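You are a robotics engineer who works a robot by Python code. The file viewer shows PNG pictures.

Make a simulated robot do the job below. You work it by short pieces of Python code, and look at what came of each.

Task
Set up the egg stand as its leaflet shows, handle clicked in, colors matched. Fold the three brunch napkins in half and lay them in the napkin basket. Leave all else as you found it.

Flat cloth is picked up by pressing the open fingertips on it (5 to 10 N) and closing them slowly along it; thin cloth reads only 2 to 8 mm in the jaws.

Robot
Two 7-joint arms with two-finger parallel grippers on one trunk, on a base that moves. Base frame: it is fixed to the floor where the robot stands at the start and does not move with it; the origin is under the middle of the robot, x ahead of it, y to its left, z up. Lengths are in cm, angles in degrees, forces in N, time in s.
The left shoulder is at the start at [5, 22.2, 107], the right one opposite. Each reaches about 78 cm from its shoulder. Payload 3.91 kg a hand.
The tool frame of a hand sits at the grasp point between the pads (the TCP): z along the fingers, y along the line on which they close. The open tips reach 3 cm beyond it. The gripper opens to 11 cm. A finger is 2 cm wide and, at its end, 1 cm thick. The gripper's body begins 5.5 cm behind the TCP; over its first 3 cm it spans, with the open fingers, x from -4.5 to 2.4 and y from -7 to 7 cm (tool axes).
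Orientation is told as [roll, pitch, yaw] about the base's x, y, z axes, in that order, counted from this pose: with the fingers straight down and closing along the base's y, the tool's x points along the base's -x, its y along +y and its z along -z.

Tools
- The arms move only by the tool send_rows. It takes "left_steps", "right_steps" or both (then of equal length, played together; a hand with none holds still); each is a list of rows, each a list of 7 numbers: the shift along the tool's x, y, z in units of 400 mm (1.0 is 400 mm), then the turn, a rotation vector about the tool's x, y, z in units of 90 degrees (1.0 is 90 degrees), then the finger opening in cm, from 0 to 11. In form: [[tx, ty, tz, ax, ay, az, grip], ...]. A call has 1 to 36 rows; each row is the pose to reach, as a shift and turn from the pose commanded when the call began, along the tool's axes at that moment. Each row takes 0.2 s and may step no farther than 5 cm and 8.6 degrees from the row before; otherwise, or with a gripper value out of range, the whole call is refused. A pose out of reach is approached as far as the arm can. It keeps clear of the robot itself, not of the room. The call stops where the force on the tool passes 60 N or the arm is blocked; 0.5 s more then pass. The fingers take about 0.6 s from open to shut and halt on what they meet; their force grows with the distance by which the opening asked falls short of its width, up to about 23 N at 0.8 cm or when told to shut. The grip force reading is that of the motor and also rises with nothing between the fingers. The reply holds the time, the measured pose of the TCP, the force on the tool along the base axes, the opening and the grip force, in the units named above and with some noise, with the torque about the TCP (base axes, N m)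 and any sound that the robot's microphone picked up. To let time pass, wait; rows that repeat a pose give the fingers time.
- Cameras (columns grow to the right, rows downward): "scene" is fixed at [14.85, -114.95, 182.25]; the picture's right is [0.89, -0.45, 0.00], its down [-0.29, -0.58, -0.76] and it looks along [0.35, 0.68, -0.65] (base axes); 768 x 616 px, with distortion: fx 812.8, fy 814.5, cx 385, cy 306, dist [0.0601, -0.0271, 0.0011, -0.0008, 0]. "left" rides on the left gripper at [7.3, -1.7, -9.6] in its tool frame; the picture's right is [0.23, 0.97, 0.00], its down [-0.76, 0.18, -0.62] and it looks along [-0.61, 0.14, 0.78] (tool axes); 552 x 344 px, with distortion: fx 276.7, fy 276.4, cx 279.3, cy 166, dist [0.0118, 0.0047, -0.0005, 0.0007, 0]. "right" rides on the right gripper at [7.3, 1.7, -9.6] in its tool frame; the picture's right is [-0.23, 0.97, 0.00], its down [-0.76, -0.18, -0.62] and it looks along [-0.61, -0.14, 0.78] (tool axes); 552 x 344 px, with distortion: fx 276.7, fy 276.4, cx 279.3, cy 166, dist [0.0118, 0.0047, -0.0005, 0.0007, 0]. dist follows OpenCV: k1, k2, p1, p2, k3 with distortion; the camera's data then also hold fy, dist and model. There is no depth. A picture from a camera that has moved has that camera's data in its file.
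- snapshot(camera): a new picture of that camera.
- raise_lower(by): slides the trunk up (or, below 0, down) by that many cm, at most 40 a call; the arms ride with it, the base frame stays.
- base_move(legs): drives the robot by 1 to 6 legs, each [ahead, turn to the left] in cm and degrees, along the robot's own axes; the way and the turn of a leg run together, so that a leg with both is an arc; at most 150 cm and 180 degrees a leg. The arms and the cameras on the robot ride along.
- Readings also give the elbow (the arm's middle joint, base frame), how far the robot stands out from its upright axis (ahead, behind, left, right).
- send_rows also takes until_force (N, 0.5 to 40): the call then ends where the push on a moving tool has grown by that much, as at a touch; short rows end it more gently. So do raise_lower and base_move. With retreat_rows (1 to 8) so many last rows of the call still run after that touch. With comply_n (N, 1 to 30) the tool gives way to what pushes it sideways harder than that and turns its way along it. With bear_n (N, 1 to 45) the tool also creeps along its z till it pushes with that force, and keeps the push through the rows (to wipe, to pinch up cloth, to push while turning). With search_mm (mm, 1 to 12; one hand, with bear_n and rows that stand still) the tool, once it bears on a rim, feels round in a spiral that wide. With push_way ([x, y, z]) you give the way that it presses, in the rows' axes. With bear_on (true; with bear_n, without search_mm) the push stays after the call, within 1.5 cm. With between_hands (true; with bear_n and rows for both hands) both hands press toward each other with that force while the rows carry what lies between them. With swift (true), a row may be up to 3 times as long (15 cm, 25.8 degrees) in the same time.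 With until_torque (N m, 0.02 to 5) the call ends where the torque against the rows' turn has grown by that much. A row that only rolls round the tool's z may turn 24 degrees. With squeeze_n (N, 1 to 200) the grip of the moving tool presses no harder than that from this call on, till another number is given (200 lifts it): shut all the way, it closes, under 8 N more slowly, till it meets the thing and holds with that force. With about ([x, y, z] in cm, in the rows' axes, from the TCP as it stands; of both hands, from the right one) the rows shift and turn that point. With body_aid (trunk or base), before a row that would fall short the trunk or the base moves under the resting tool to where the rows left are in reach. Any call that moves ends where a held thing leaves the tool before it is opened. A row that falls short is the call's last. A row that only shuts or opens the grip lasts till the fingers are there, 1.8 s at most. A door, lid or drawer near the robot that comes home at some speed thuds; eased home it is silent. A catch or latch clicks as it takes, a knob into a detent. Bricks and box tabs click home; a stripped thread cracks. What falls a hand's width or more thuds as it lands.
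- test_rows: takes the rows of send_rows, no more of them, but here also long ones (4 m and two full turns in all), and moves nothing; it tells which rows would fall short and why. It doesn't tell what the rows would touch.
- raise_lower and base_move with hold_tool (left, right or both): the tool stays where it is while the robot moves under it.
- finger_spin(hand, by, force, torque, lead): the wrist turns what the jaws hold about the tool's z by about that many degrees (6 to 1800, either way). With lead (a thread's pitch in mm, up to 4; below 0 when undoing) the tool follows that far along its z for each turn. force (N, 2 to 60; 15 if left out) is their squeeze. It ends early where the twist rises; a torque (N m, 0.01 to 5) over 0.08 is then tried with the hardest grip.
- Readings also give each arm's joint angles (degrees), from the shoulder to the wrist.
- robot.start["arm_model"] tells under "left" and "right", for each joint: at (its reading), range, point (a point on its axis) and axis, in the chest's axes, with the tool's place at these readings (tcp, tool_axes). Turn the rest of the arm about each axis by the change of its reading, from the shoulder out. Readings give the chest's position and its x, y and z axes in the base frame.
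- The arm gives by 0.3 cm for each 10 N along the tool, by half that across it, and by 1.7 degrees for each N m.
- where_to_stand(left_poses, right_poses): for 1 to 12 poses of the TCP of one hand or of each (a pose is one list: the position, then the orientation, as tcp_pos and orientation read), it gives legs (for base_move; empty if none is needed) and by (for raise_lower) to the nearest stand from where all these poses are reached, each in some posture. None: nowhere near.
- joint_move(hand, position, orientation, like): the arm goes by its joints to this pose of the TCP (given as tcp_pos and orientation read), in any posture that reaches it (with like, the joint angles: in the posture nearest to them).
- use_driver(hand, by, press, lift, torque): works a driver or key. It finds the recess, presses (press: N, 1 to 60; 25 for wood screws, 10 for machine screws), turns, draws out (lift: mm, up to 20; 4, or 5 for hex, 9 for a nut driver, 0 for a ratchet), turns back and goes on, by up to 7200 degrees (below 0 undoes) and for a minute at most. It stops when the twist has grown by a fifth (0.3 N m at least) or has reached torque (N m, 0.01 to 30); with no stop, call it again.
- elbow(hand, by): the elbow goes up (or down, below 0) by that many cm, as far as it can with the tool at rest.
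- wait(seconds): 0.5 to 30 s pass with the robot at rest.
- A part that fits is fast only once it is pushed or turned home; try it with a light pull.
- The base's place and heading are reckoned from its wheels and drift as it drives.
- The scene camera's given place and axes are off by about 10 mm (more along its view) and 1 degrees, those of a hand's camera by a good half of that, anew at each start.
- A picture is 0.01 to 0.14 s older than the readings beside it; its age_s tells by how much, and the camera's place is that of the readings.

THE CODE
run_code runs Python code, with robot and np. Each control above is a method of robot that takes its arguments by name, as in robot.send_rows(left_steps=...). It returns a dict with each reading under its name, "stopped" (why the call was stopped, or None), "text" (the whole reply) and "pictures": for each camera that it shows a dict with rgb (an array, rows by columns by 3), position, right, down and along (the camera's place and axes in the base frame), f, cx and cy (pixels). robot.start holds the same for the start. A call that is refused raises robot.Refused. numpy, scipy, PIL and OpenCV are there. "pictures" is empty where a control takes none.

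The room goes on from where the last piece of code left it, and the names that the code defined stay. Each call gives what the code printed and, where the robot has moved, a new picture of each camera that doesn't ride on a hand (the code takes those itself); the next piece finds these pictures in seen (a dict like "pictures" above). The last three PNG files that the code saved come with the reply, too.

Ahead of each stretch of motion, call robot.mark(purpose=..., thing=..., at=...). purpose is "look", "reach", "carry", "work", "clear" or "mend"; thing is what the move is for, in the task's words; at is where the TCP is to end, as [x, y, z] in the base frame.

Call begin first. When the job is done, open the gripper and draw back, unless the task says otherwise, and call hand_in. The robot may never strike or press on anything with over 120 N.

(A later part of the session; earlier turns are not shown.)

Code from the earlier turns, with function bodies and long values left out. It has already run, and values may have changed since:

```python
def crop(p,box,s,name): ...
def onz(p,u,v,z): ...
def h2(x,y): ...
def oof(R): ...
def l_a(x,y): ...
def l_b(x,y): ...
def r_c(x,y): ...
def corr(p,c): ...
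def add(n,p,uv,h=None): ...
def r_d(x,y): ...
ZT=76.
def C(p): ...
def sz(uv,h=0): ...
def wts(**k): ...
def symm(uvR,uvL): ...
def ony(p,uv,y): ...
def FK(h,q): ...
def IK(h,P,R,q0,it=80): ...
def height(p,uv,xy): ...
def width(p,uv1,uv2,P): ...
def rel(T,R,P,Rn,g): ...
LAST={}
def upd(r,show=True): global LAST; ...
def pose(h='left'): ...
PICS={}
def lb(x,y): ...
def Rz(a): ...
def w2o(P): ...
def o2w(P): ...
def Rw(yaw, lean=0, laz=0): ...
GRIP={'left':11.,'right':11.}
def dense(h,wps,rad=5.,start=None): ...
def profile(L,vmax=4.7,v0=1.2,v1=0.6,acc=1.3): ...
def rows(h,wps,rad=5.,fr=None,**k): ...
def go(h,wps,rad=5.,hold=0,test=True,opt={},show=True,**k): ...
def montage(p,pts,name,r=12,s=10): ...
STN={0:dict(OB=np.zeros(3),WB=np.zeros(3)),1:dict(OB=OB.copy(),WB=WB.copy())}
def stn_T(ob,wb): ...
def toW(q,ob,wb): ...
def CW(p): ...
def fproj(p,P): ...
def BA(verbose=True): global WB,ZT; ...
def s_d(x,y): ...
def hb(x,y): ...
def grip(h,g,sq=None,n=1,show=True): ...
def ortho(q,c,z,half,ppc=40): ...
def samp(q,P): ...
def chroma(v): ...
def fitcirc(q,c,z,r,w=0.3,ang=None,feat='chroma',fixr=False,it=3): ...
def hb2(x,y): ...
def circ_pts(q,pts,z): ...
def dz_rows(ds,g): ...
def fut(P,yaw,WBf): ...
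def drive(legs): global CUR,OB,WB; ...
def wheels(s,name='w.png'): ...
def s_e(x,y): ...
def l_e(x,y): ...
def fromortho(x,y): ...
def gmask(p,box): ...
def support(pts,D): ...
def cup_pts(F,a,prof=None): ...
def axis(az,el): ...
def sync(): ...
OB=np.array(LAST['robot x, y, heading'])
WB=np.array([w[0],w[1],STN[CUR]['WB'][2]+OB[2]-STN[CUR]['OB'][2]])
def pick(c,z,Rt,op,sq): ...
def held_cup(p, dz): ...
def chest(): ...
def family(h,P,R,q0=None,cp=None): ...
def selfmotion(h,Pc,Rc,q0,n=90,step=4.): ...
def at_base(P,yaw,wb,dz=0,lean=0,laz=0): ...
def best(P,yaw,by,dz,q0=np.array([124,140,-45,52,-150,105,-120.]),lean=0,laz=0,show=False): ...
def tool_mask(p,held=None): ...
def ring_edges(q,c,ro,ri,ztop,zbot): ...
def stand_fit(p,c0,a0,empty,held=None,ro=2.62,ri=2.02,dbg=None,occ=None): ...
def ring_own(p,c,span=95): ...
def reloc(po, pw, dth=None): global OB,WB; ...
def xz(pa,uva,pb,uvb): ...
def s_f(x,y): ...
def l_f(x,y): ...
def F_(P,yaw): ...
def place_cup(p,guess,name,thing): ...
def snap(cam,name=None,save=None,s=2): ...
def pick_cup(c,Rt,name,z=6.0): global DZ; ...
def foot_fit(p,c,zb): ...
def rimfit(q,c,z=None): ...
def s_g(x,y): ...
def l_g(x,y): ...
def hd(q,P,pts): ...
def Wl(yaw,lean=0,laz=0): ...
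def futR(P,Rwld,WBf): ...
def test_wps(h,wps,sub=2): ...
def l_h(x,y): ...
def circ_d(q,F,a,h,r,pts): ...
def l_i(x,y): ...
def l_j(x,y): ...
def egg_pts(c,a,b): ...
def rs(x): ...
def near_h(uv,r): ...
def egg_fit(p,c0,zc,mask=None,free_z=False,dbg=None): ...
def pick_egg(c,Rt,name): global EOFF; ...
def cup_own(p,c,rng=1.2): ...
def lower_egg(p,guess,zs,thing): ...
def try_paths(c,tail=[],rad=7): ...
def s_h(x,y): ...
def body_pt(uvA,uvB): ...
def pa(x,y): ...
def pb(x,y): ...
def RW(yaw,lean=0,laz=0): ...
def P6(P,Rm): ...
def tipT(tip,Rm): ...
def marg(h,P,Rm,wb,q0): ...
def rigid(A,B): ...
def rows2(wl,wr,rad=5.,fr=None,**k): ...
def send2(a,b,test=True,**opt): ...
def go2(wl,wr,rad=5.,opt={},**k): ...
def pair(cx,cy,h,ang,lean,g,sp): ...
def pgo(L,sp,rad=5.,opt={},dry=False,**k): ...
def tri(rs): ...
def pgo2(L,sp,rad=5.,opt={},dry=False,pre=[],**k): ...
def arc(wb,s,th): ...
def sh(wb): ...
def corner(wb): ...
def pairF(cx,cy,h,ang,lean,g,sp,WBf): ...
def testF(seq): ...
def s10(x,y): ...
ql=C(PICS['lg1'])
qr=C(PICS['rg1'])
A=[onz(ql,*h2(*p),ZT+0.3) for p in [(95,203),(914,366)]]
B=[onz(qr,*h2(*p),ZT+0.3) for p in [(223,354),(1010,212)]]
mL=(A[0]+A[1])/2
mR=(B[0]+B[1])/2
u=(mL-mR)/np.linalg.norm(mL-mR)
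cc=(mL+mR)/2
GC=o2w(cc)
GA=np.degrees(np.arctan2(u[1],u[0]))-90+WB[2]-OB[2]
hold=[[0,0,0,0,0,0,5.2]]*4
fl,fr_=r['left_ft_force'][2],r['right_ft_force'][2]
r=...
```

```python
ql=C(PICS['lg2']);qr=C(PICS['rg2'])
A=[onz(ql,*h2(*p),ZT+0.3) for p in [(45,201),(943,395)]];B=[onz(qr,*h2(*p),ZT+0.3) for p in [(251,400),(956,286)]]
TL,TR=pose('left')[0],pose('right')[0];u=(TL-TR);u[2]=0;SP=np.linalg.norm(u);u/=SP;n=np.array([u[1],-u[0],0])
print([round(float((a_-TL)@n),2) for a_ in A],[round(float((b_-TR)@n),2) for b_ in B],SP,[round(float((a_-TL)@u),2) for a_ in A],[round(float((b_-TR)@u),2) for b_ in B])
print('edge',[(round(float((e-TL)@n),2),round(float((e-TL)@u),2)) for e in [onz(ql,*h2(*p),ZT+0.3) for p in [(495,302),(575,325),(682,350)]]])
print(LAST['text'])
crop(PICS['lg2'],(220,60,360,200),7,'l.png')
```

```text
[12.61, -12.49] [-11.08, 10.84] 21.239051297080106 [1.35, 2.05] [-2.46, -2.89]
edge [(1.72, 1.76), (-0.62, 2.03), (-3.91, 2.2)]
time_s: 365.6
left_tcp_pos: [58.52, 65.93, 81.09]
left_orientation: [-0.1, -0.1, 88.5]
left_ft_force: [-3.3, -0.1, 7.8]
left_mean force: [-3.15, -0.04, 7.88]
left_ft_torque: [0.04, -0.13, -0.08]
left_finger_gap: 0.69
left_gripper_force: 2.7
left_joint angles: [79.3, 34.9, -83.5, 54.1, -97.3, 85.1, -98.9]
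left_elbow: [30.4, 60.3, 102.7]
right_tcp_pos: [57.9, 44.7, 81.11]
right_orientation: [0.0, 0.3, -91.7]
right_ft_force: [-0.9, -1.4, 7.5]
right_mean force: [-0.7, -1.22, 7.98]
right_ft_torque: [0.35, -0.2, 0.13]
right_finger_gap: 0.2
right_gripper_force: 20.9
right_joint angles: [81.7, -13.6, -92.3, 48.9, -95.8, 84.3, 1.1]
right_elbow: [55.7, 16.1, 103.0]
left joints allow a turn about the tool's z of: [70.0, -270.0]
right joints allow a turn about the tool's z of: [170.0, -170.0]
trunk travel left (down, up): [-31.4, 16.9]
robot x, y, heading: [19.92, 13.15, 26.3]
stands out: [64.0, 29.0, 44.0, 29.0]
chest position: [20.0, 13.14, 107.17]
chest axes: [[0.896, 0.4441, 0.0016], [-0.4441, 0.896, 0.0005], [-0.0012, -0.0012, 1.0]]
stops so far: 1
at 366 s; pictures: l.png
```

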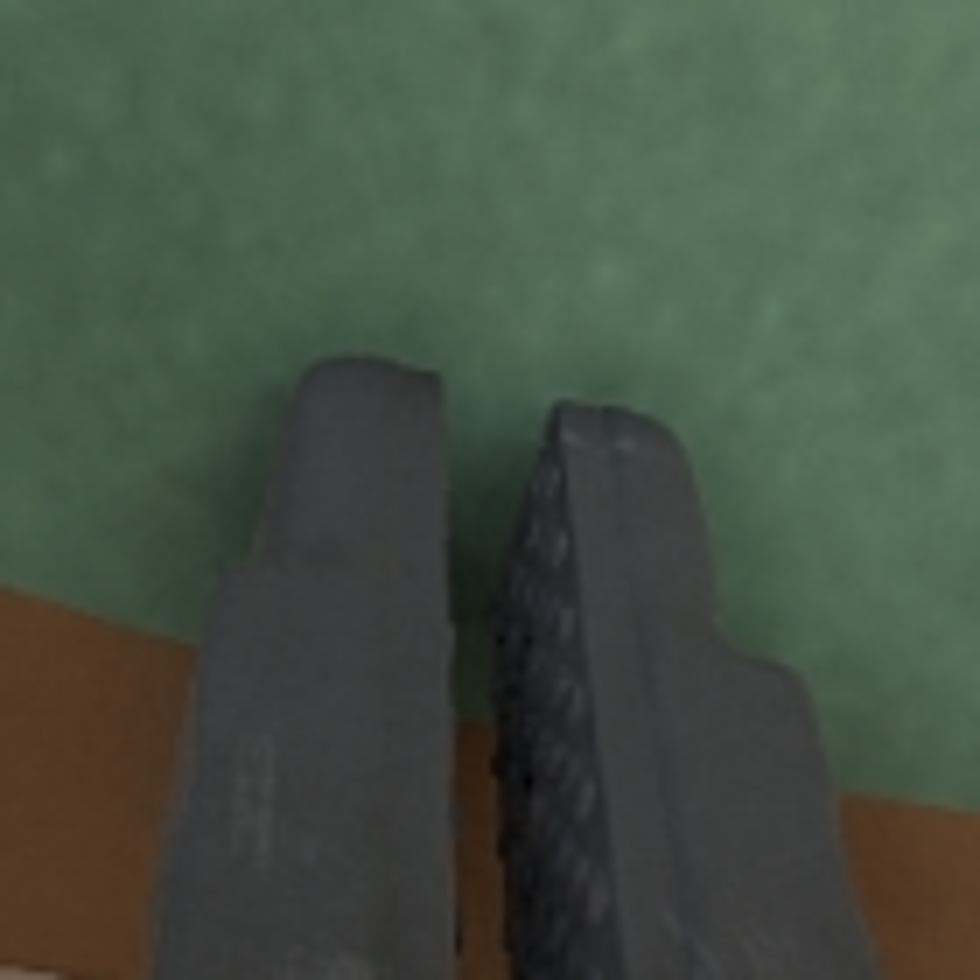

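```python
T,R=pose('left');Rv=Wl(88.4);tg=T-0.2*u+0.05*n
robot.mark(purpose='mend',thing='green napkin',at=[float(x) for x in tg])
GRIP['left']=0.7
r=go('left',[(T+[0,0,1.0],Rv,1.4),([tg[0],tg[1],82.3],Rv,5.5),([tg[0],tg[1],81.55],Rv,5.5)],rad=0.3,fr=np.array([0.3,0.45,0.6,0.75,0.9,1.0]))
r=upd(robot.send_rows(left_steps=[[0,0,0,0,0,0,5.5]]*3,bear_n=8))
if 5<r['left_ft_force'][2]<11 and r['stopped'] is None:
    rw=[[0,0,0,0,0,0,g] for g in [5.1,4.7,4.3,3.9,3.5,3.1,2.7,2.3,1.9,1.5,0]]
    r=upd(robot.send_rows(left_steps=rw,bear_n=8));GRIP['left']=0
a=snap('left','lg3','l.png'); b=snap('right','rg3','r.png')
```

```text
t 367.2 stop None | base [19.92, 13.15, 26.3] chest z 107.17
  left [58.53, 65.78, 81.1] [-0.1, 0.0, 88.0] F [-0.6, 1.3, 0.9] gap 5.52 gf 0.5 q [79.4, 35.1, -83.6, 54.7, -97.3, 85.2, -98.9]
  right [57.91, 44.7, 81.11] [-0.1, 0.2, -91.7] F [-1.7, -2.3, 8.1] gap 0.2 gf 21.5 q [81.8, -13.6, -92.3, 48.9, -95.7, 84.4, 1.1]
  > left joints allow a turn about the tool's z of: [70.0, -270.0]
  > stops so far: 1
t 368.0 stop None | base [19.92, 13.15, 26.3] chest z 107.18
  left [58.54, 65.78, 81.09] [-0.1, -0.1, 88.0] F [-2.0, 0.8, 8.2] gap 5.53 gf 0.2 q [79.3, 34.9, -83.6, 54.4, -97.3, 85.2, -99.1]
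  right [57.9, 44.69, 81.11] [-0.1, 0.3, -91.7] F [-1.1, -1.3, 7.8] gap 0.2 gf 21.4 q [81.7, -13.6, -92.3, 48.9, -95.8, 84.3, 1.1]
  > left joints allow a turn about the tool's z of: [70.0, -270.0]
  > stops so far: 1
t 369.3 stop stopped in row 2 (left hand): the held thing left the tool; the commanded pose is now the measured one | base [19.92, 13.15, 26.3] chest z 107.14
  left [58.64, 65.82, 81.11] [0.1, 0.2, 88.0] F [-1.4, -0.3, 0.8] gap 4.56 gf 0.0 q [79.5, 34.7, -83.5, 53.8, -97.1, 85.5, -99.4]
  right [57.93, 44.75, 81.12] [-0.1, 0.0, -91.8] F [-0.8, -3.2, 3.0] gap 0.2 gf 21.2 q [81.8, -13.9, -92.2, 48.5, -95.6, 84.5, 1.0]
  > left joints allow a turn about the tool's z of: [70.0, -270.0]
  > stops so far: 1
  > stopped in row 2 (left hand): the held thing left the tool; the commanded pose is now the measured one
at 369 s; pictures: scene, l.png, r.png
```

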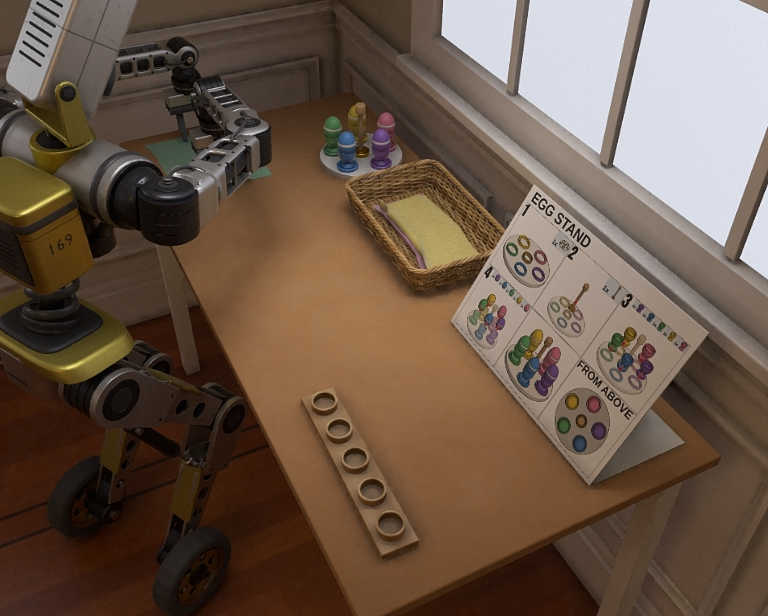

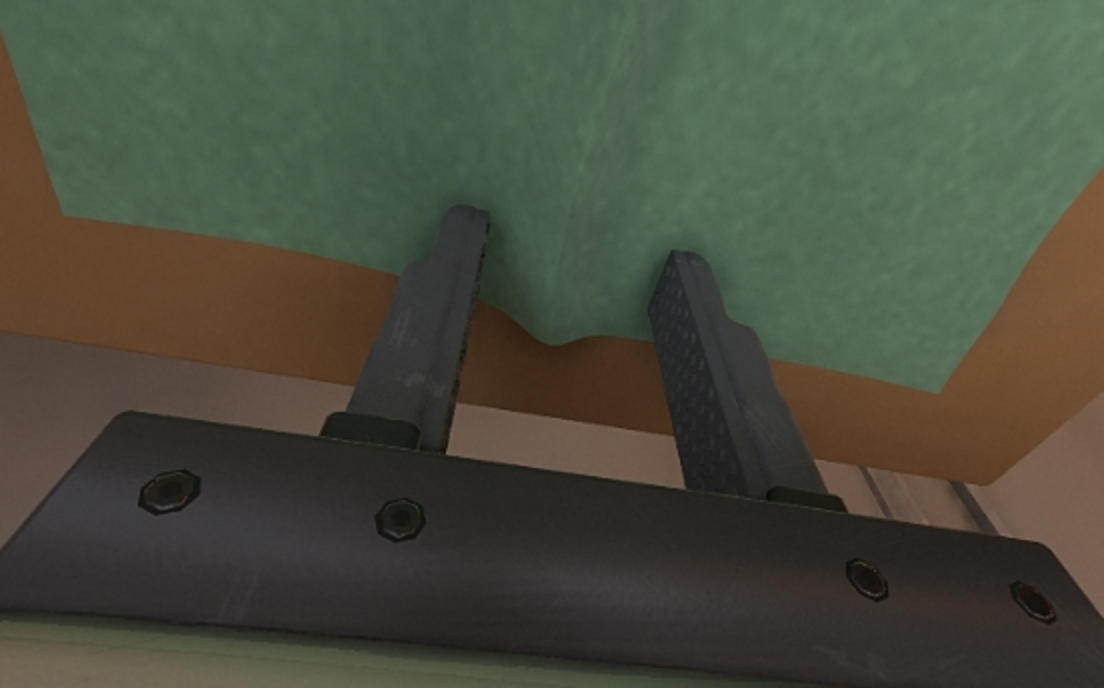

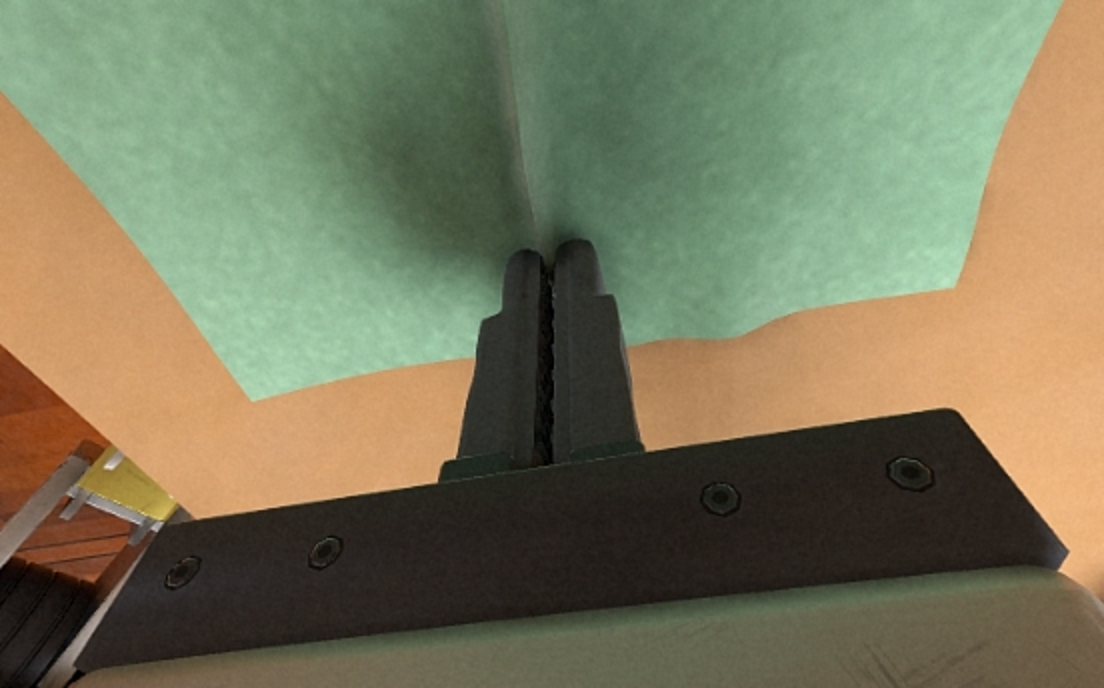

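```python
r=upd(robot.send_rows(left_steps=[[0,0,0,0,0,0,4.6]]*3,bear_n=7))
if 5<r['left_ft_force'][2]<11 and r['stopped'] is None:
    rw=[[0,0,0,0,0,0,g] for g in [4.1,3.6,3.1,2.6,2.1,1.6,0]]
    r=upd(robot.send_rows(left_steps=rw,bear_n=7));GRIP['left']=0
a=snap('left','lg3','l.png'); b=snap('right','rg3','r.png')
```

```text
t 370.0 stop None | base [19.92, 13.15, 26.3] chest z 107.18
  left [58.63, 65.81, 81.09] [0.0, 0.1, 88.0] F [-2.2, -0.1, 7.7] gap 4.56 gf 0.1 q [79.4, 34.6, -83.5, 53.8, -97.2, 85.3, -99.4]
  right [57.92, 44.74, 81.12] [-0.1, 0.1, -91.8] F [-0.3, -2.9, 3.2] gap 0.2 gf 21.2 q [81.8, -13.9, -92.3, 48.5, -95.7, 84.4, 1.0]
  > left joints allow a turn about the tool's z of: [70.0, -270.0]
  > stops so far: 1
t 371.3 stop stopped in row 2 (left hand): the held thing left the tool; the commanded pose is now the measured one | base [19.92, 13.15, 26.3] chest z 107.15
  left [58.62, 65.8, 81.11] [0.0, -0.1, 88.1] F [-1.1, 0.1, 0.9] gap 3.53 gf 0.8 q [79.5, 34.9, -83.6, 54.5, -97.3, 85.2, -98.9]
  right [57.92, 44.75, 81.12] [-0.1, 0.0, -91.8] F [-0.5, -3.6, 3.5] gap 0.2 gf 21.7 q [81.8, -13.9, -92.3, 48.5, -95.6, 84.6, 1.0]
  > left joints allow a turn about the tool's z of: [70.0, -270.0]
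  > stops so far: 1
  > stopped in row 2 (left hand): the held thing left the tool; the commanded pose is now the measured one
at 371 s; pictures: scene, l.png, r.png
```

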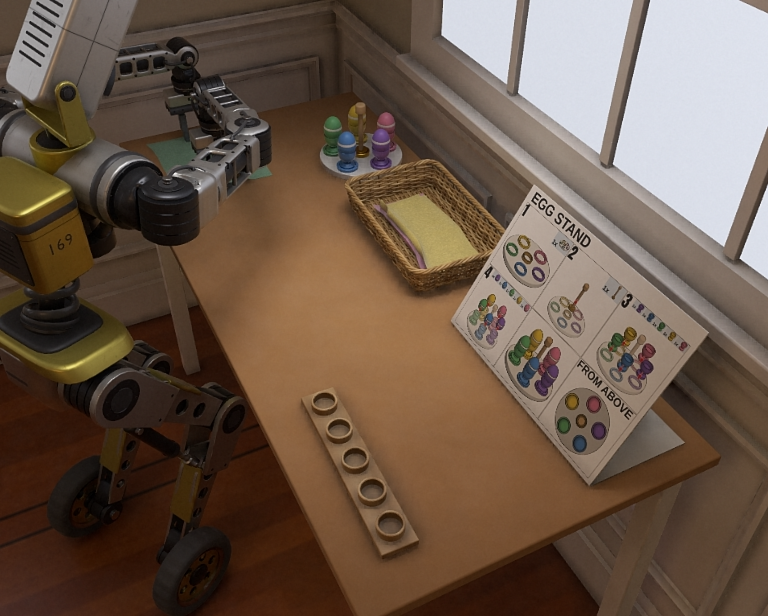

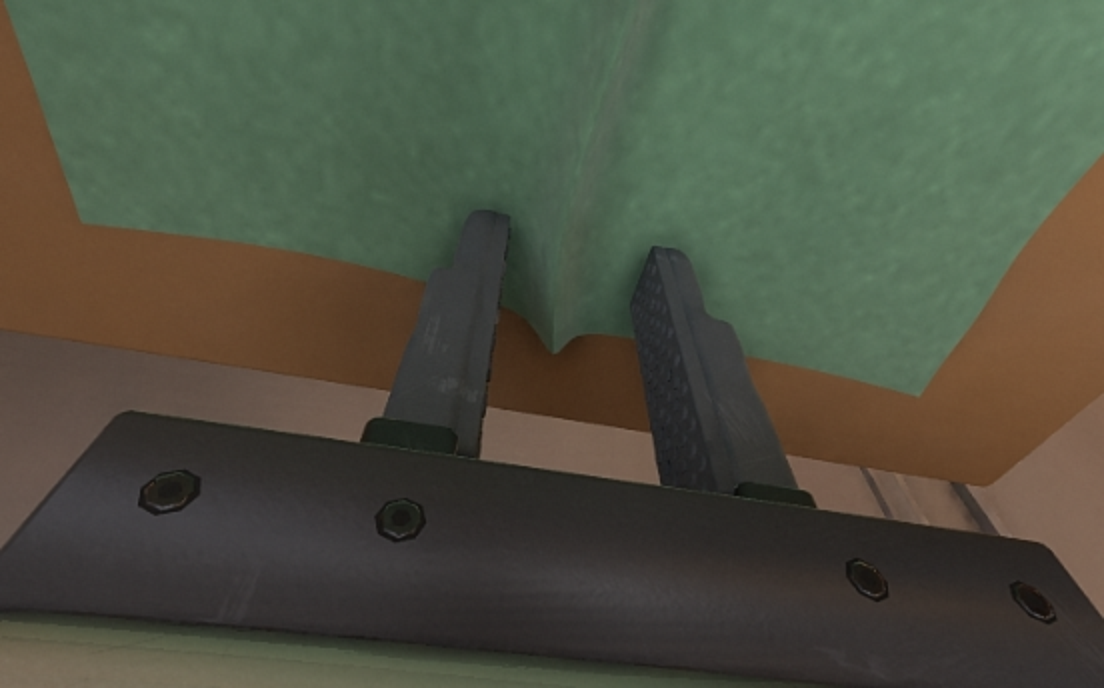

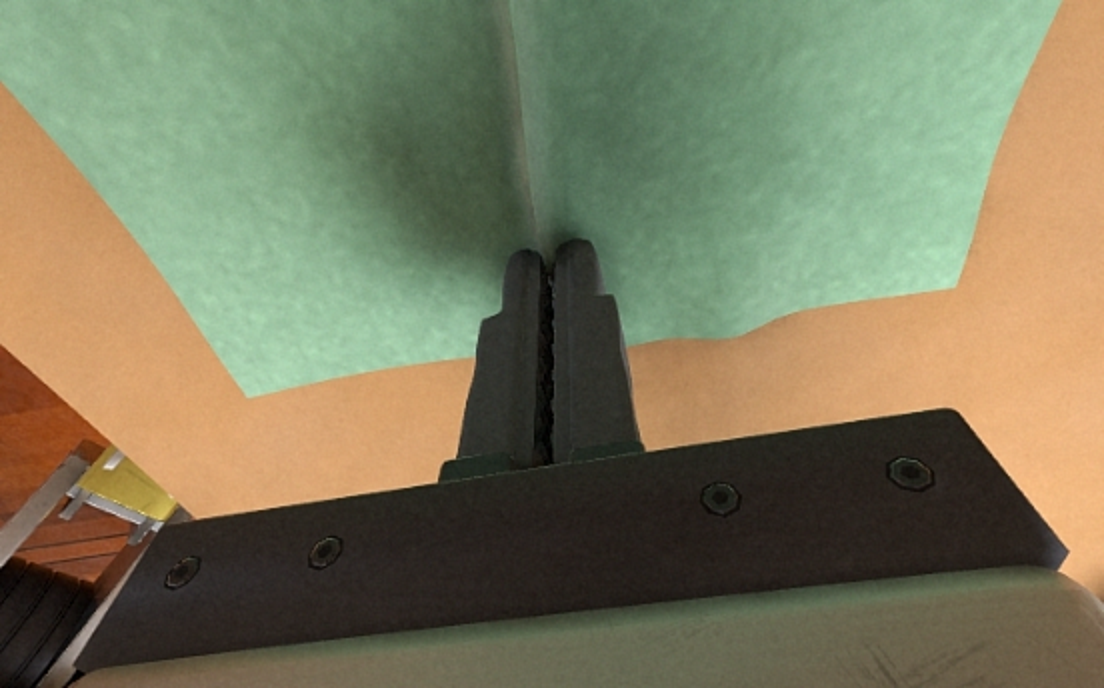

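```python
r=upd(robot.send_rows(left_steps=[[0,0,0,0,0,0,3.55]]*2+[[0,0,0,0,0,0,0]],bear_n=6));GRIP['left']=0
a=snap('left','lg3','l.png'); b=snap('right','rg3','r.png')
```

```text
t 376.9 stop None | base [19.92, 13.15, 26.3] chest z 107.17
  left [58.77, 65.8, 81.1] [-0.4, -0.3, 88.1] F [-0.3, -0.5, 6.4] gap 0.36 gf 6.1 q [79.4, 34.8, -83.5, 54.3, -97.5, 84.8, -99.0]
  right [57.92, 44.74, 81.12] [-0.1, 0.1, -91.8] F [-0.3, -3.0, 3.2] gap 0.2 gf 21.5 q [81.8, -13.9, -92.3, 48.5, -95.7, 84.5, 1.0]
  > left joints allow a turn about the tool's z of: [70.0, -270.0]
  > stops so far: 1
at 377 s; pictures: scene, l.png, r.png
```

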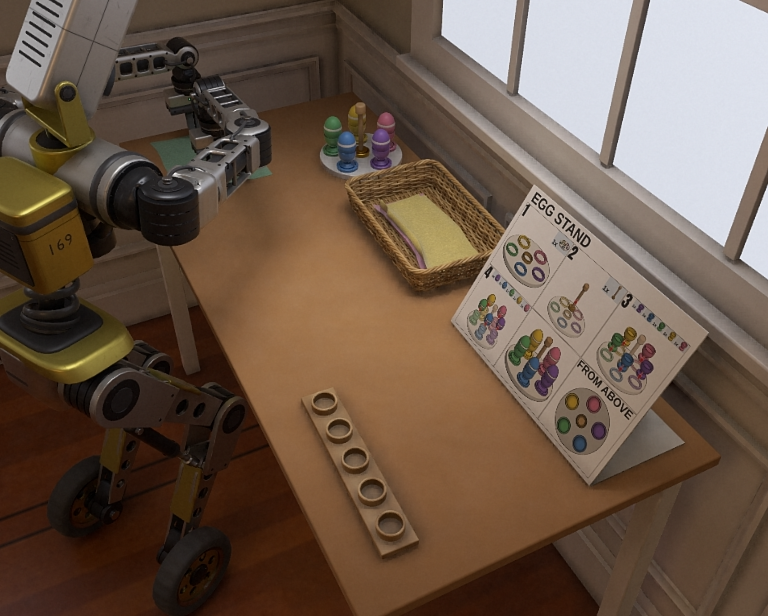

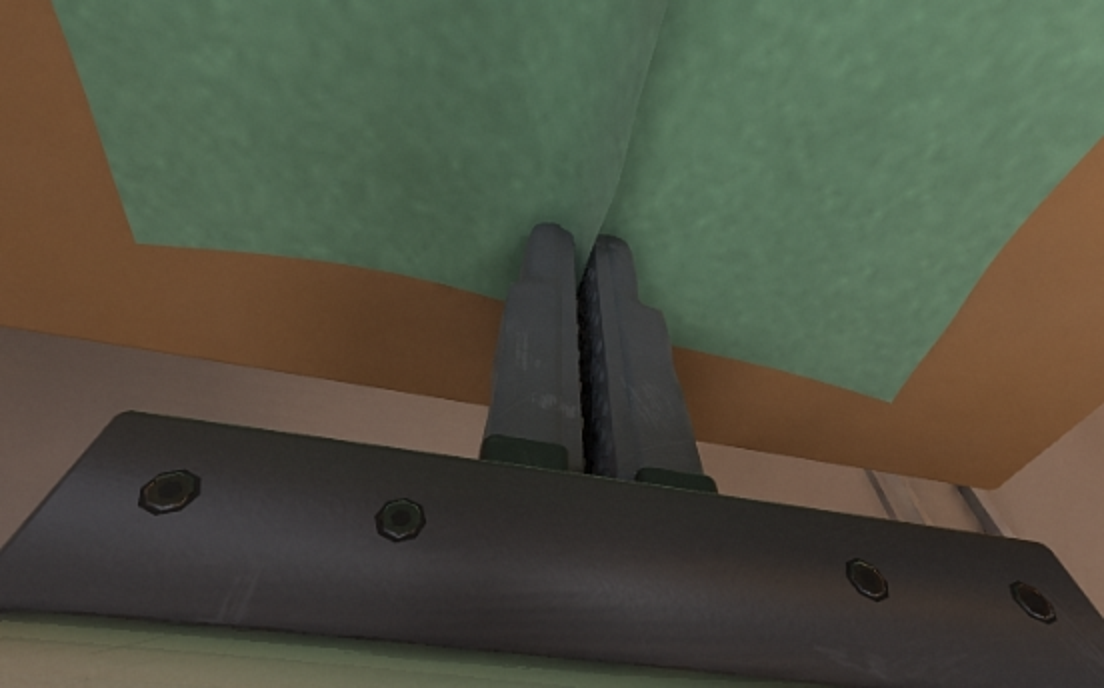

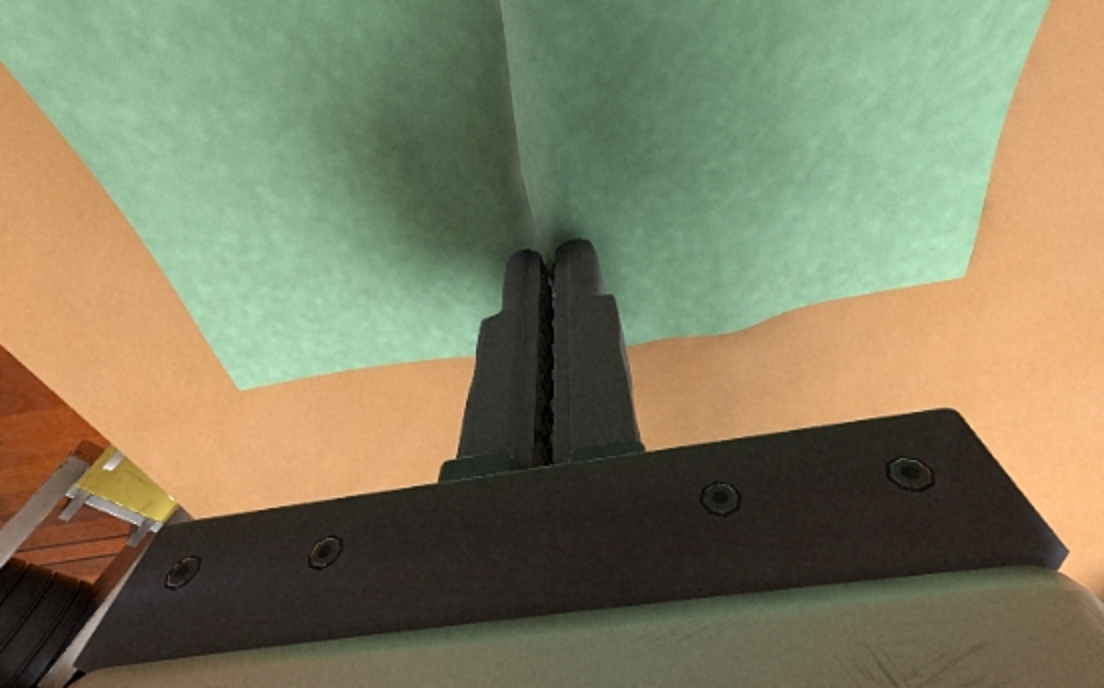

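```python
ql=C(PICS['lg3']);qr=C(PICS['rg3'])
A=[onz(ql,*h2(*p),ZT+0.3) for p in [(136,242),(891,402)]];B=[onz(qr,*h2(*p),ZT+0.3) for p in [(240,390),(966,277)]]
TL,TR=pose('left')[0],pose('right')[0];u=(TL-TR);u[2]=0;SP=np.linalg.norm(u);u/=SP;n=np.array([u[1],-u[0],0])
fl_=[round(float((a_-TL)@n),2) for a_ in A]+[round(float((b_-TR)@n),2) for b_ in B]
print(fl_,SP,[round(float((a_-TL)@u),2) for a_ in A],[round(float((b_-TR)@u),2) for b_ in B])
assert abs(fl_[0]+fl_[1])<1 and abs(fl_[2]+fl_[3])<1
cw=o2w((TL+TR)/2);GA=np.degrees(np.arctan2(u[1],u[0]))-90+WB[2]-OB[2];SP=SP+0.05;print(cw,GA)
robot.mark(purpose='work',thing='green napkin',at=[float(x) for x in pair(54.3,38,21,14,3,0,SP)[0][0]])
L=[(cw[0],cw[1],12.5,GA,0,0),(55,50,21,5,2,0),(54.3,38,21.3,14,3,0)]
v=np.array([0.35,0.15,0.4,1.0,1.7,2.2,2.6,2.9,3.1,3.2,3.2,3.2,3.1,2.9,2.6,2.2,1.7,1.1])
r=pgo(L,SP,fr=np.cumsum(v)/v.sum())
a=snap('left','lg4','l.png'); b=snap('right','rg4','r.png')
```

```text
[10.86, -11.06, -11.19, 11.07] 21.077146391293102 [2.15, 2.63] [-2.12, -2.55]
[55.25 57.24 81.11] -0.1474762046810234
18 rows, spacing [20.79 21.13]
t 380.9 stop None | base [19.92, 13.15, 26.3] chest z 107.09
  left [54.33, 46.46, 101.66] [-2.5, 0.1, 101.8] F [-0.7, 1.2, -1.7] gap 0.24 gf 3.3 q [104.0, 36.3, -83.4, 94.9, -78.9, 101.8, -44.1]
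  right [58.71, 25.74, 102.0] [2.9, 0.1, -78.0] F [-0.8, 0.2, -0.7] gap 0.2 gf 21.3 q [106.1, 24.9, -82.8, 100.7, -75.7, 100.6, 2.2]
  > left joints allow a turn about the tool's z of: [120.0, -220.0]
  > right joints allow a turn about the tool's z of: [200.0, -170.0]
  > stops so far: 1
at 381 s; pictures: scene, l.png, r.png
```

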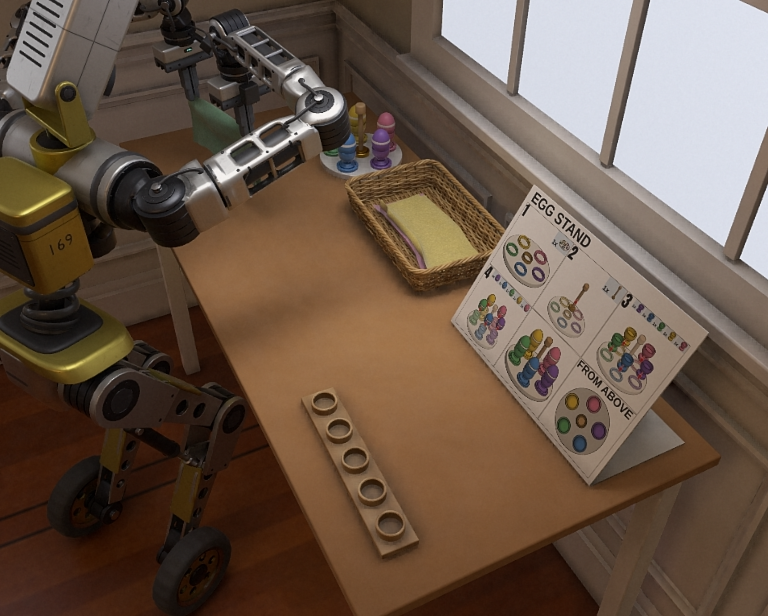

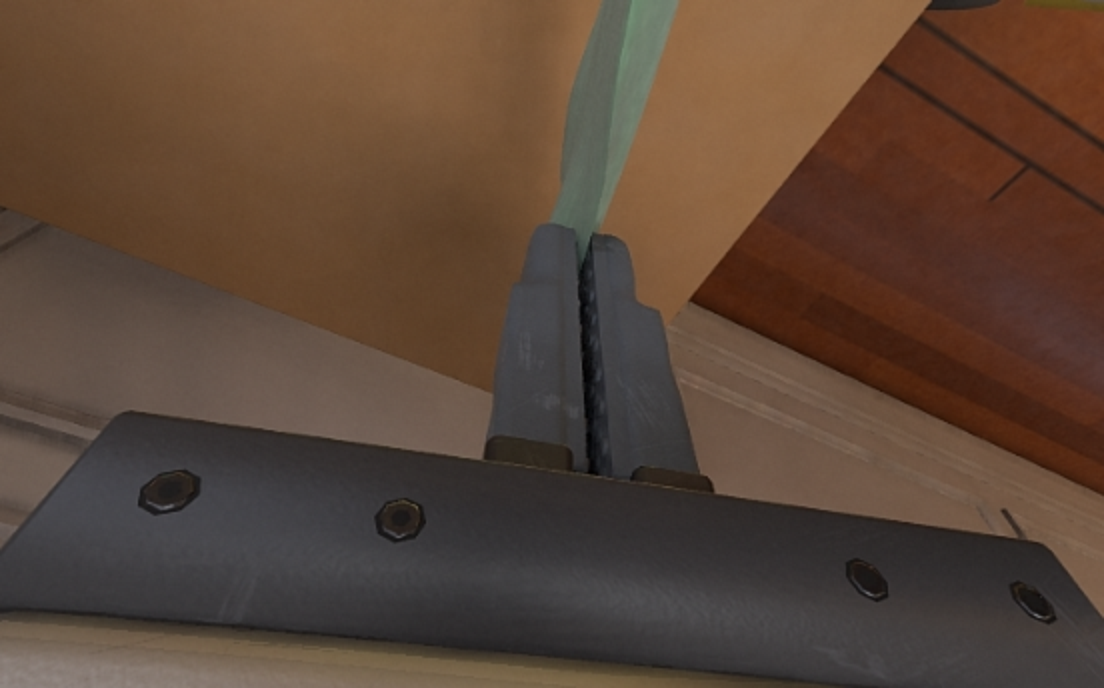

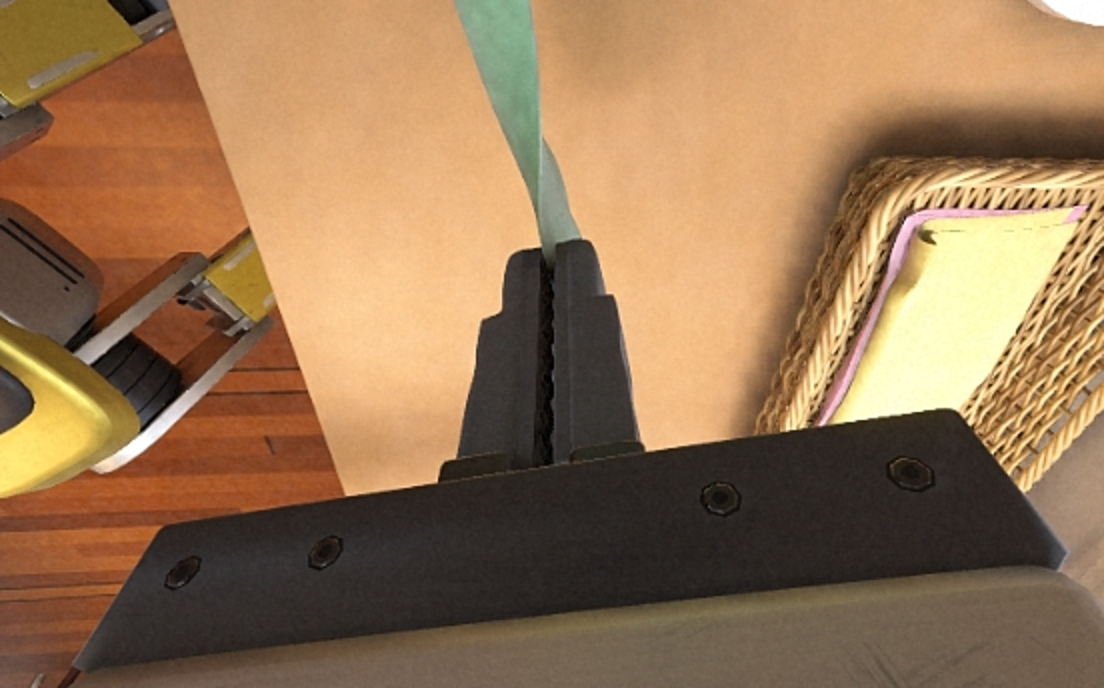

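```python
print(arc(WB,5.1,-30))
robot.mark(purpose='carry',thing='green napkin',at=[float(x) for x in w2o([93,17,94])])
drive([[5.1,-30]])
a=snap('left','lg5','l.png'); b=snap('right','rg5','r.png')
```

```text
[23.33 14.86 -1.64]
t 383.2 stop None | base [25.14, 13.73, -5.6] chest z 107.09
  left [71.68, 24.4, 101.63] [-2.5, 0.2, 69.9] F [-0.2, 1.0, -1.6] gap 0.24 gf 3.3 q [103.9, 36.3, -83.4, 94.8, -78.9, 101.8, -44.3]
  right [64.43, 4.52, 101.92] [2.8, -0.2, -109.9] F [-0.9, 0.0, -1.9] gap 0.2 gf 21.6 q [106.1, 24.6, -83.0, 100.5, -75.7, 100.8, 2.2]
  > stops so far: 1
WB guess [23.64 14.48 -3.44]
at 384 s; pictures: scene, l.png, r.png
```

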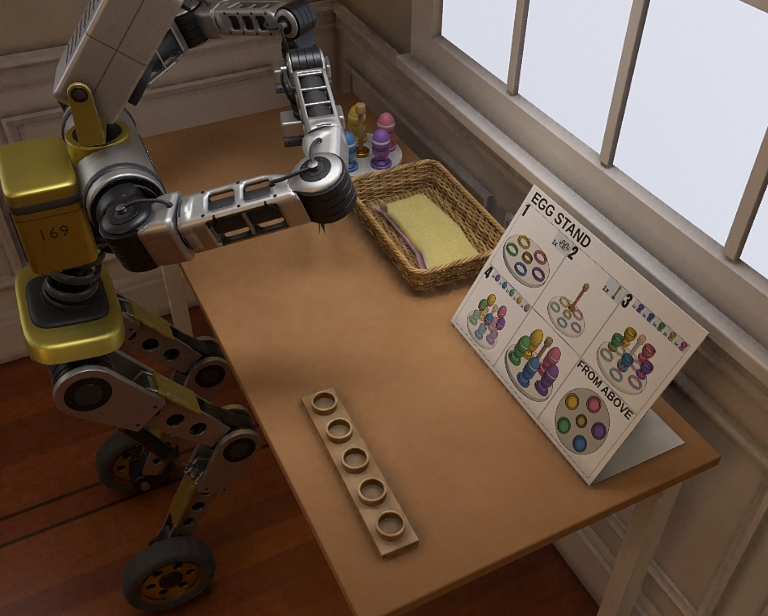

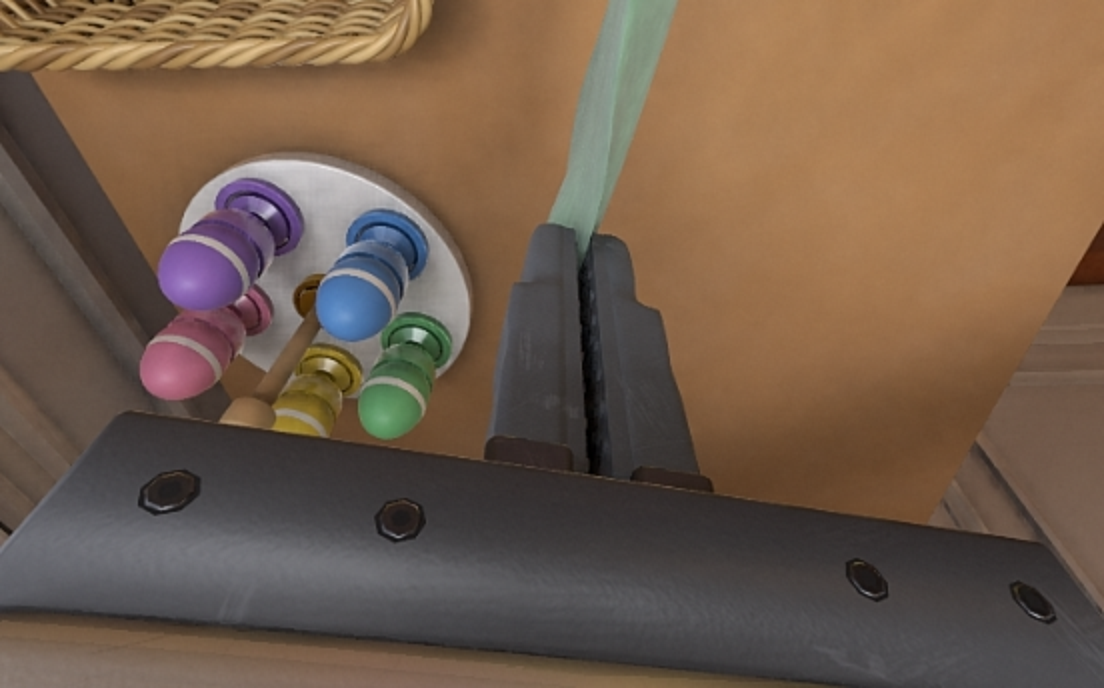

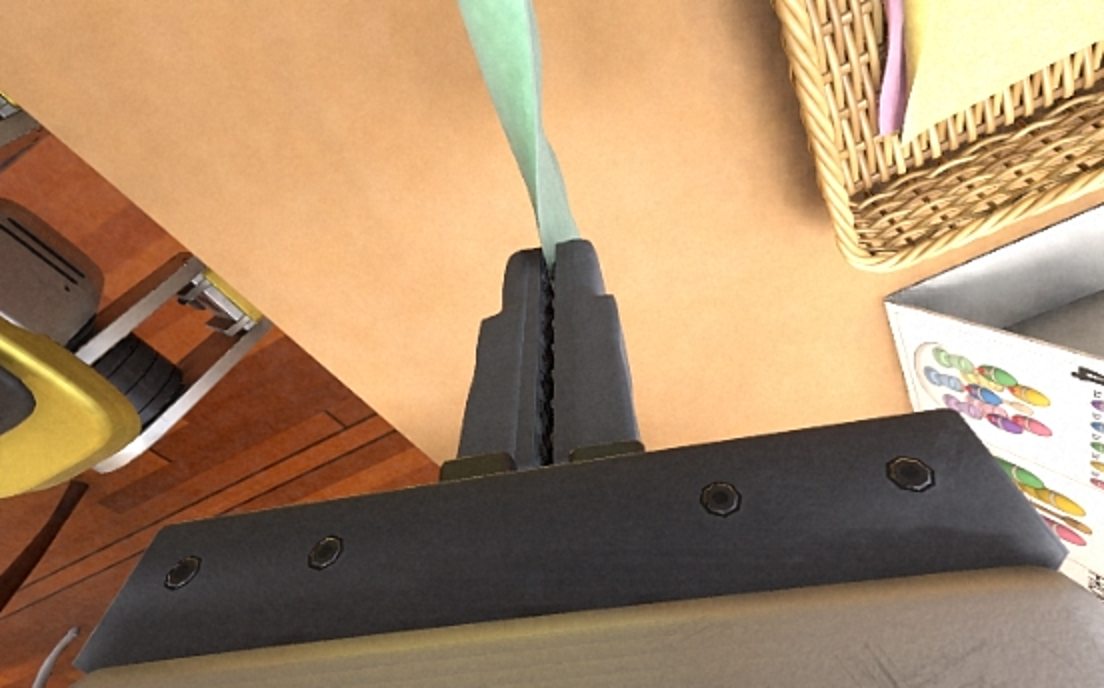

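```python
q0=C(PICS['ry5']);q1=C(PICS['rg5']);l0=C(PICS['ly5']);l1=C(PICS['lg5'])
def w_old(P): # map of the earlier stand
    s=STN[PICS['ry5']['stn']];return Rz(s['WB'][2]-s['OB'][2])@(np.array(P)-[s['OB'][0],s['OB'][1],0])+[s['WB'][0],s['WB'][1],0]
old=[w_old(onz(q0,*h2(775,370),ZT+0.1)),w_old(onz(q0,*h2(783,175),ZT+1.6)),w_old(onz(q0,*h2(805,192),ZT+2.2)),w_old(onz(l0,*h2(240,320),ZT+2.0))]
new=[onz(q1,*h2(886,300),ZT+0.1),onz(q1,*h2(882,135),ZT+1.6),onz(q1,*h2(903,142),ZT+2.2),onz(l1,*h2(259,216),ZT+2.0)]
for o_,n_ in zip(old,new): print(np.round(o_,2),np.round(o2w(n_),2))
for q,pts,f in ((q0,[(0,278),(272,503)],w_old),(l0,[(1104,378),(962,528)],w_old),(q1,[(0,95),(440,462)],o2w),(l1,[(1104,225),(925,525)],o2w)):
    print([np.round(f(onz(q,*h2(*p),ZT))[:2],2) for p in pts])
a_,b_,th=rigid(np.array(new)[:,:2],np.array(old)[:,:2]);print(a_,b_,th,WB[2]-OB[2])
```

```text
[ 78.03 -20.07  77.81] [ 77.93 -20.8   77.81]
[79.73 -5.69 79.31] [79.53 -6.31 79.31]
[80.46 -6.61 79.91] [80.3  -7.06 79.91]
[90.18 34.19 79.71] [90.38 33.37 79.71]
[array([37.55,  3.02]), array([ 37.38, -20.43])]
[array([37.54, 35.58]), array([37.27, 52.65])]
[array([37.43, 21.42]), array([ 37.63, -16.95])]
[array([37.63, 38.33]), array([38.33, 70.83])]
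[82.94 -3.14] [82.1   0.45] 2.585393062211008 2.1637770495559483
at 384 s; pictures: none, as the robot has not moved
```

```python
reloc(a_,b_,2.65)
cw=o2w((pose('left')[0]+pose('right')[0])/2);print(cw,SP)
robot.mark(purpose='carry',thing='green napkin',at=[float(x) for x in pair(94.5,6.35,14.3,-2.6,38,0,SP)[0][0]])
L=[(80,8.5,22,-7,22,0),(92,6.45,20.8,-2.6,36,0),(94.5,6.35,14.3,-2.6,38,0)]
r=pgo(L,SP,vmax=3.4,v0=0.9,v1=0.7,acc=0.6)
a=snap('left','lg6','l.png'); b=snap('right','rg6','r.png'); c=snap('scene','sg6'); crop(c,(280,100,540,320),4,'s.png')
```

```text
WB [23.58 14.64 -2.95]
[ 66.42  17.35 101.77] 21.127146391293103
15 rows, spacing [20.76 21.13]
t 387.1 stop None | base [25.15, 13.73, -5.6] chest z 107.09
  left [94.73, 12.8, 94.32] [-38.0, -0.2, 84.5] F [-0.8, 0.0, 0.0] gap 0.24 gf 2.6 q [93.5, 4.6, -92.7, 45.7, -112.9, 63.0, -42.6]
  right [92.77, -8.16, 94.36] [37.9, -0.1, -95.0] F [-1.0, 0.0, 0.7] gap 0.2 gf 21.0 q [92.4, 21.2, -90.0, 57.2, -112.5, 61.9, -48.9]
  > left joints allow a turn about the tool's z of: [130.0, -220.0]
  > right joints allow a turn about the tool's z of: [230.0, -120.0]
  > stops so far: 1
at 388 s; pictures: scene, l.png, r.png, s.png
```

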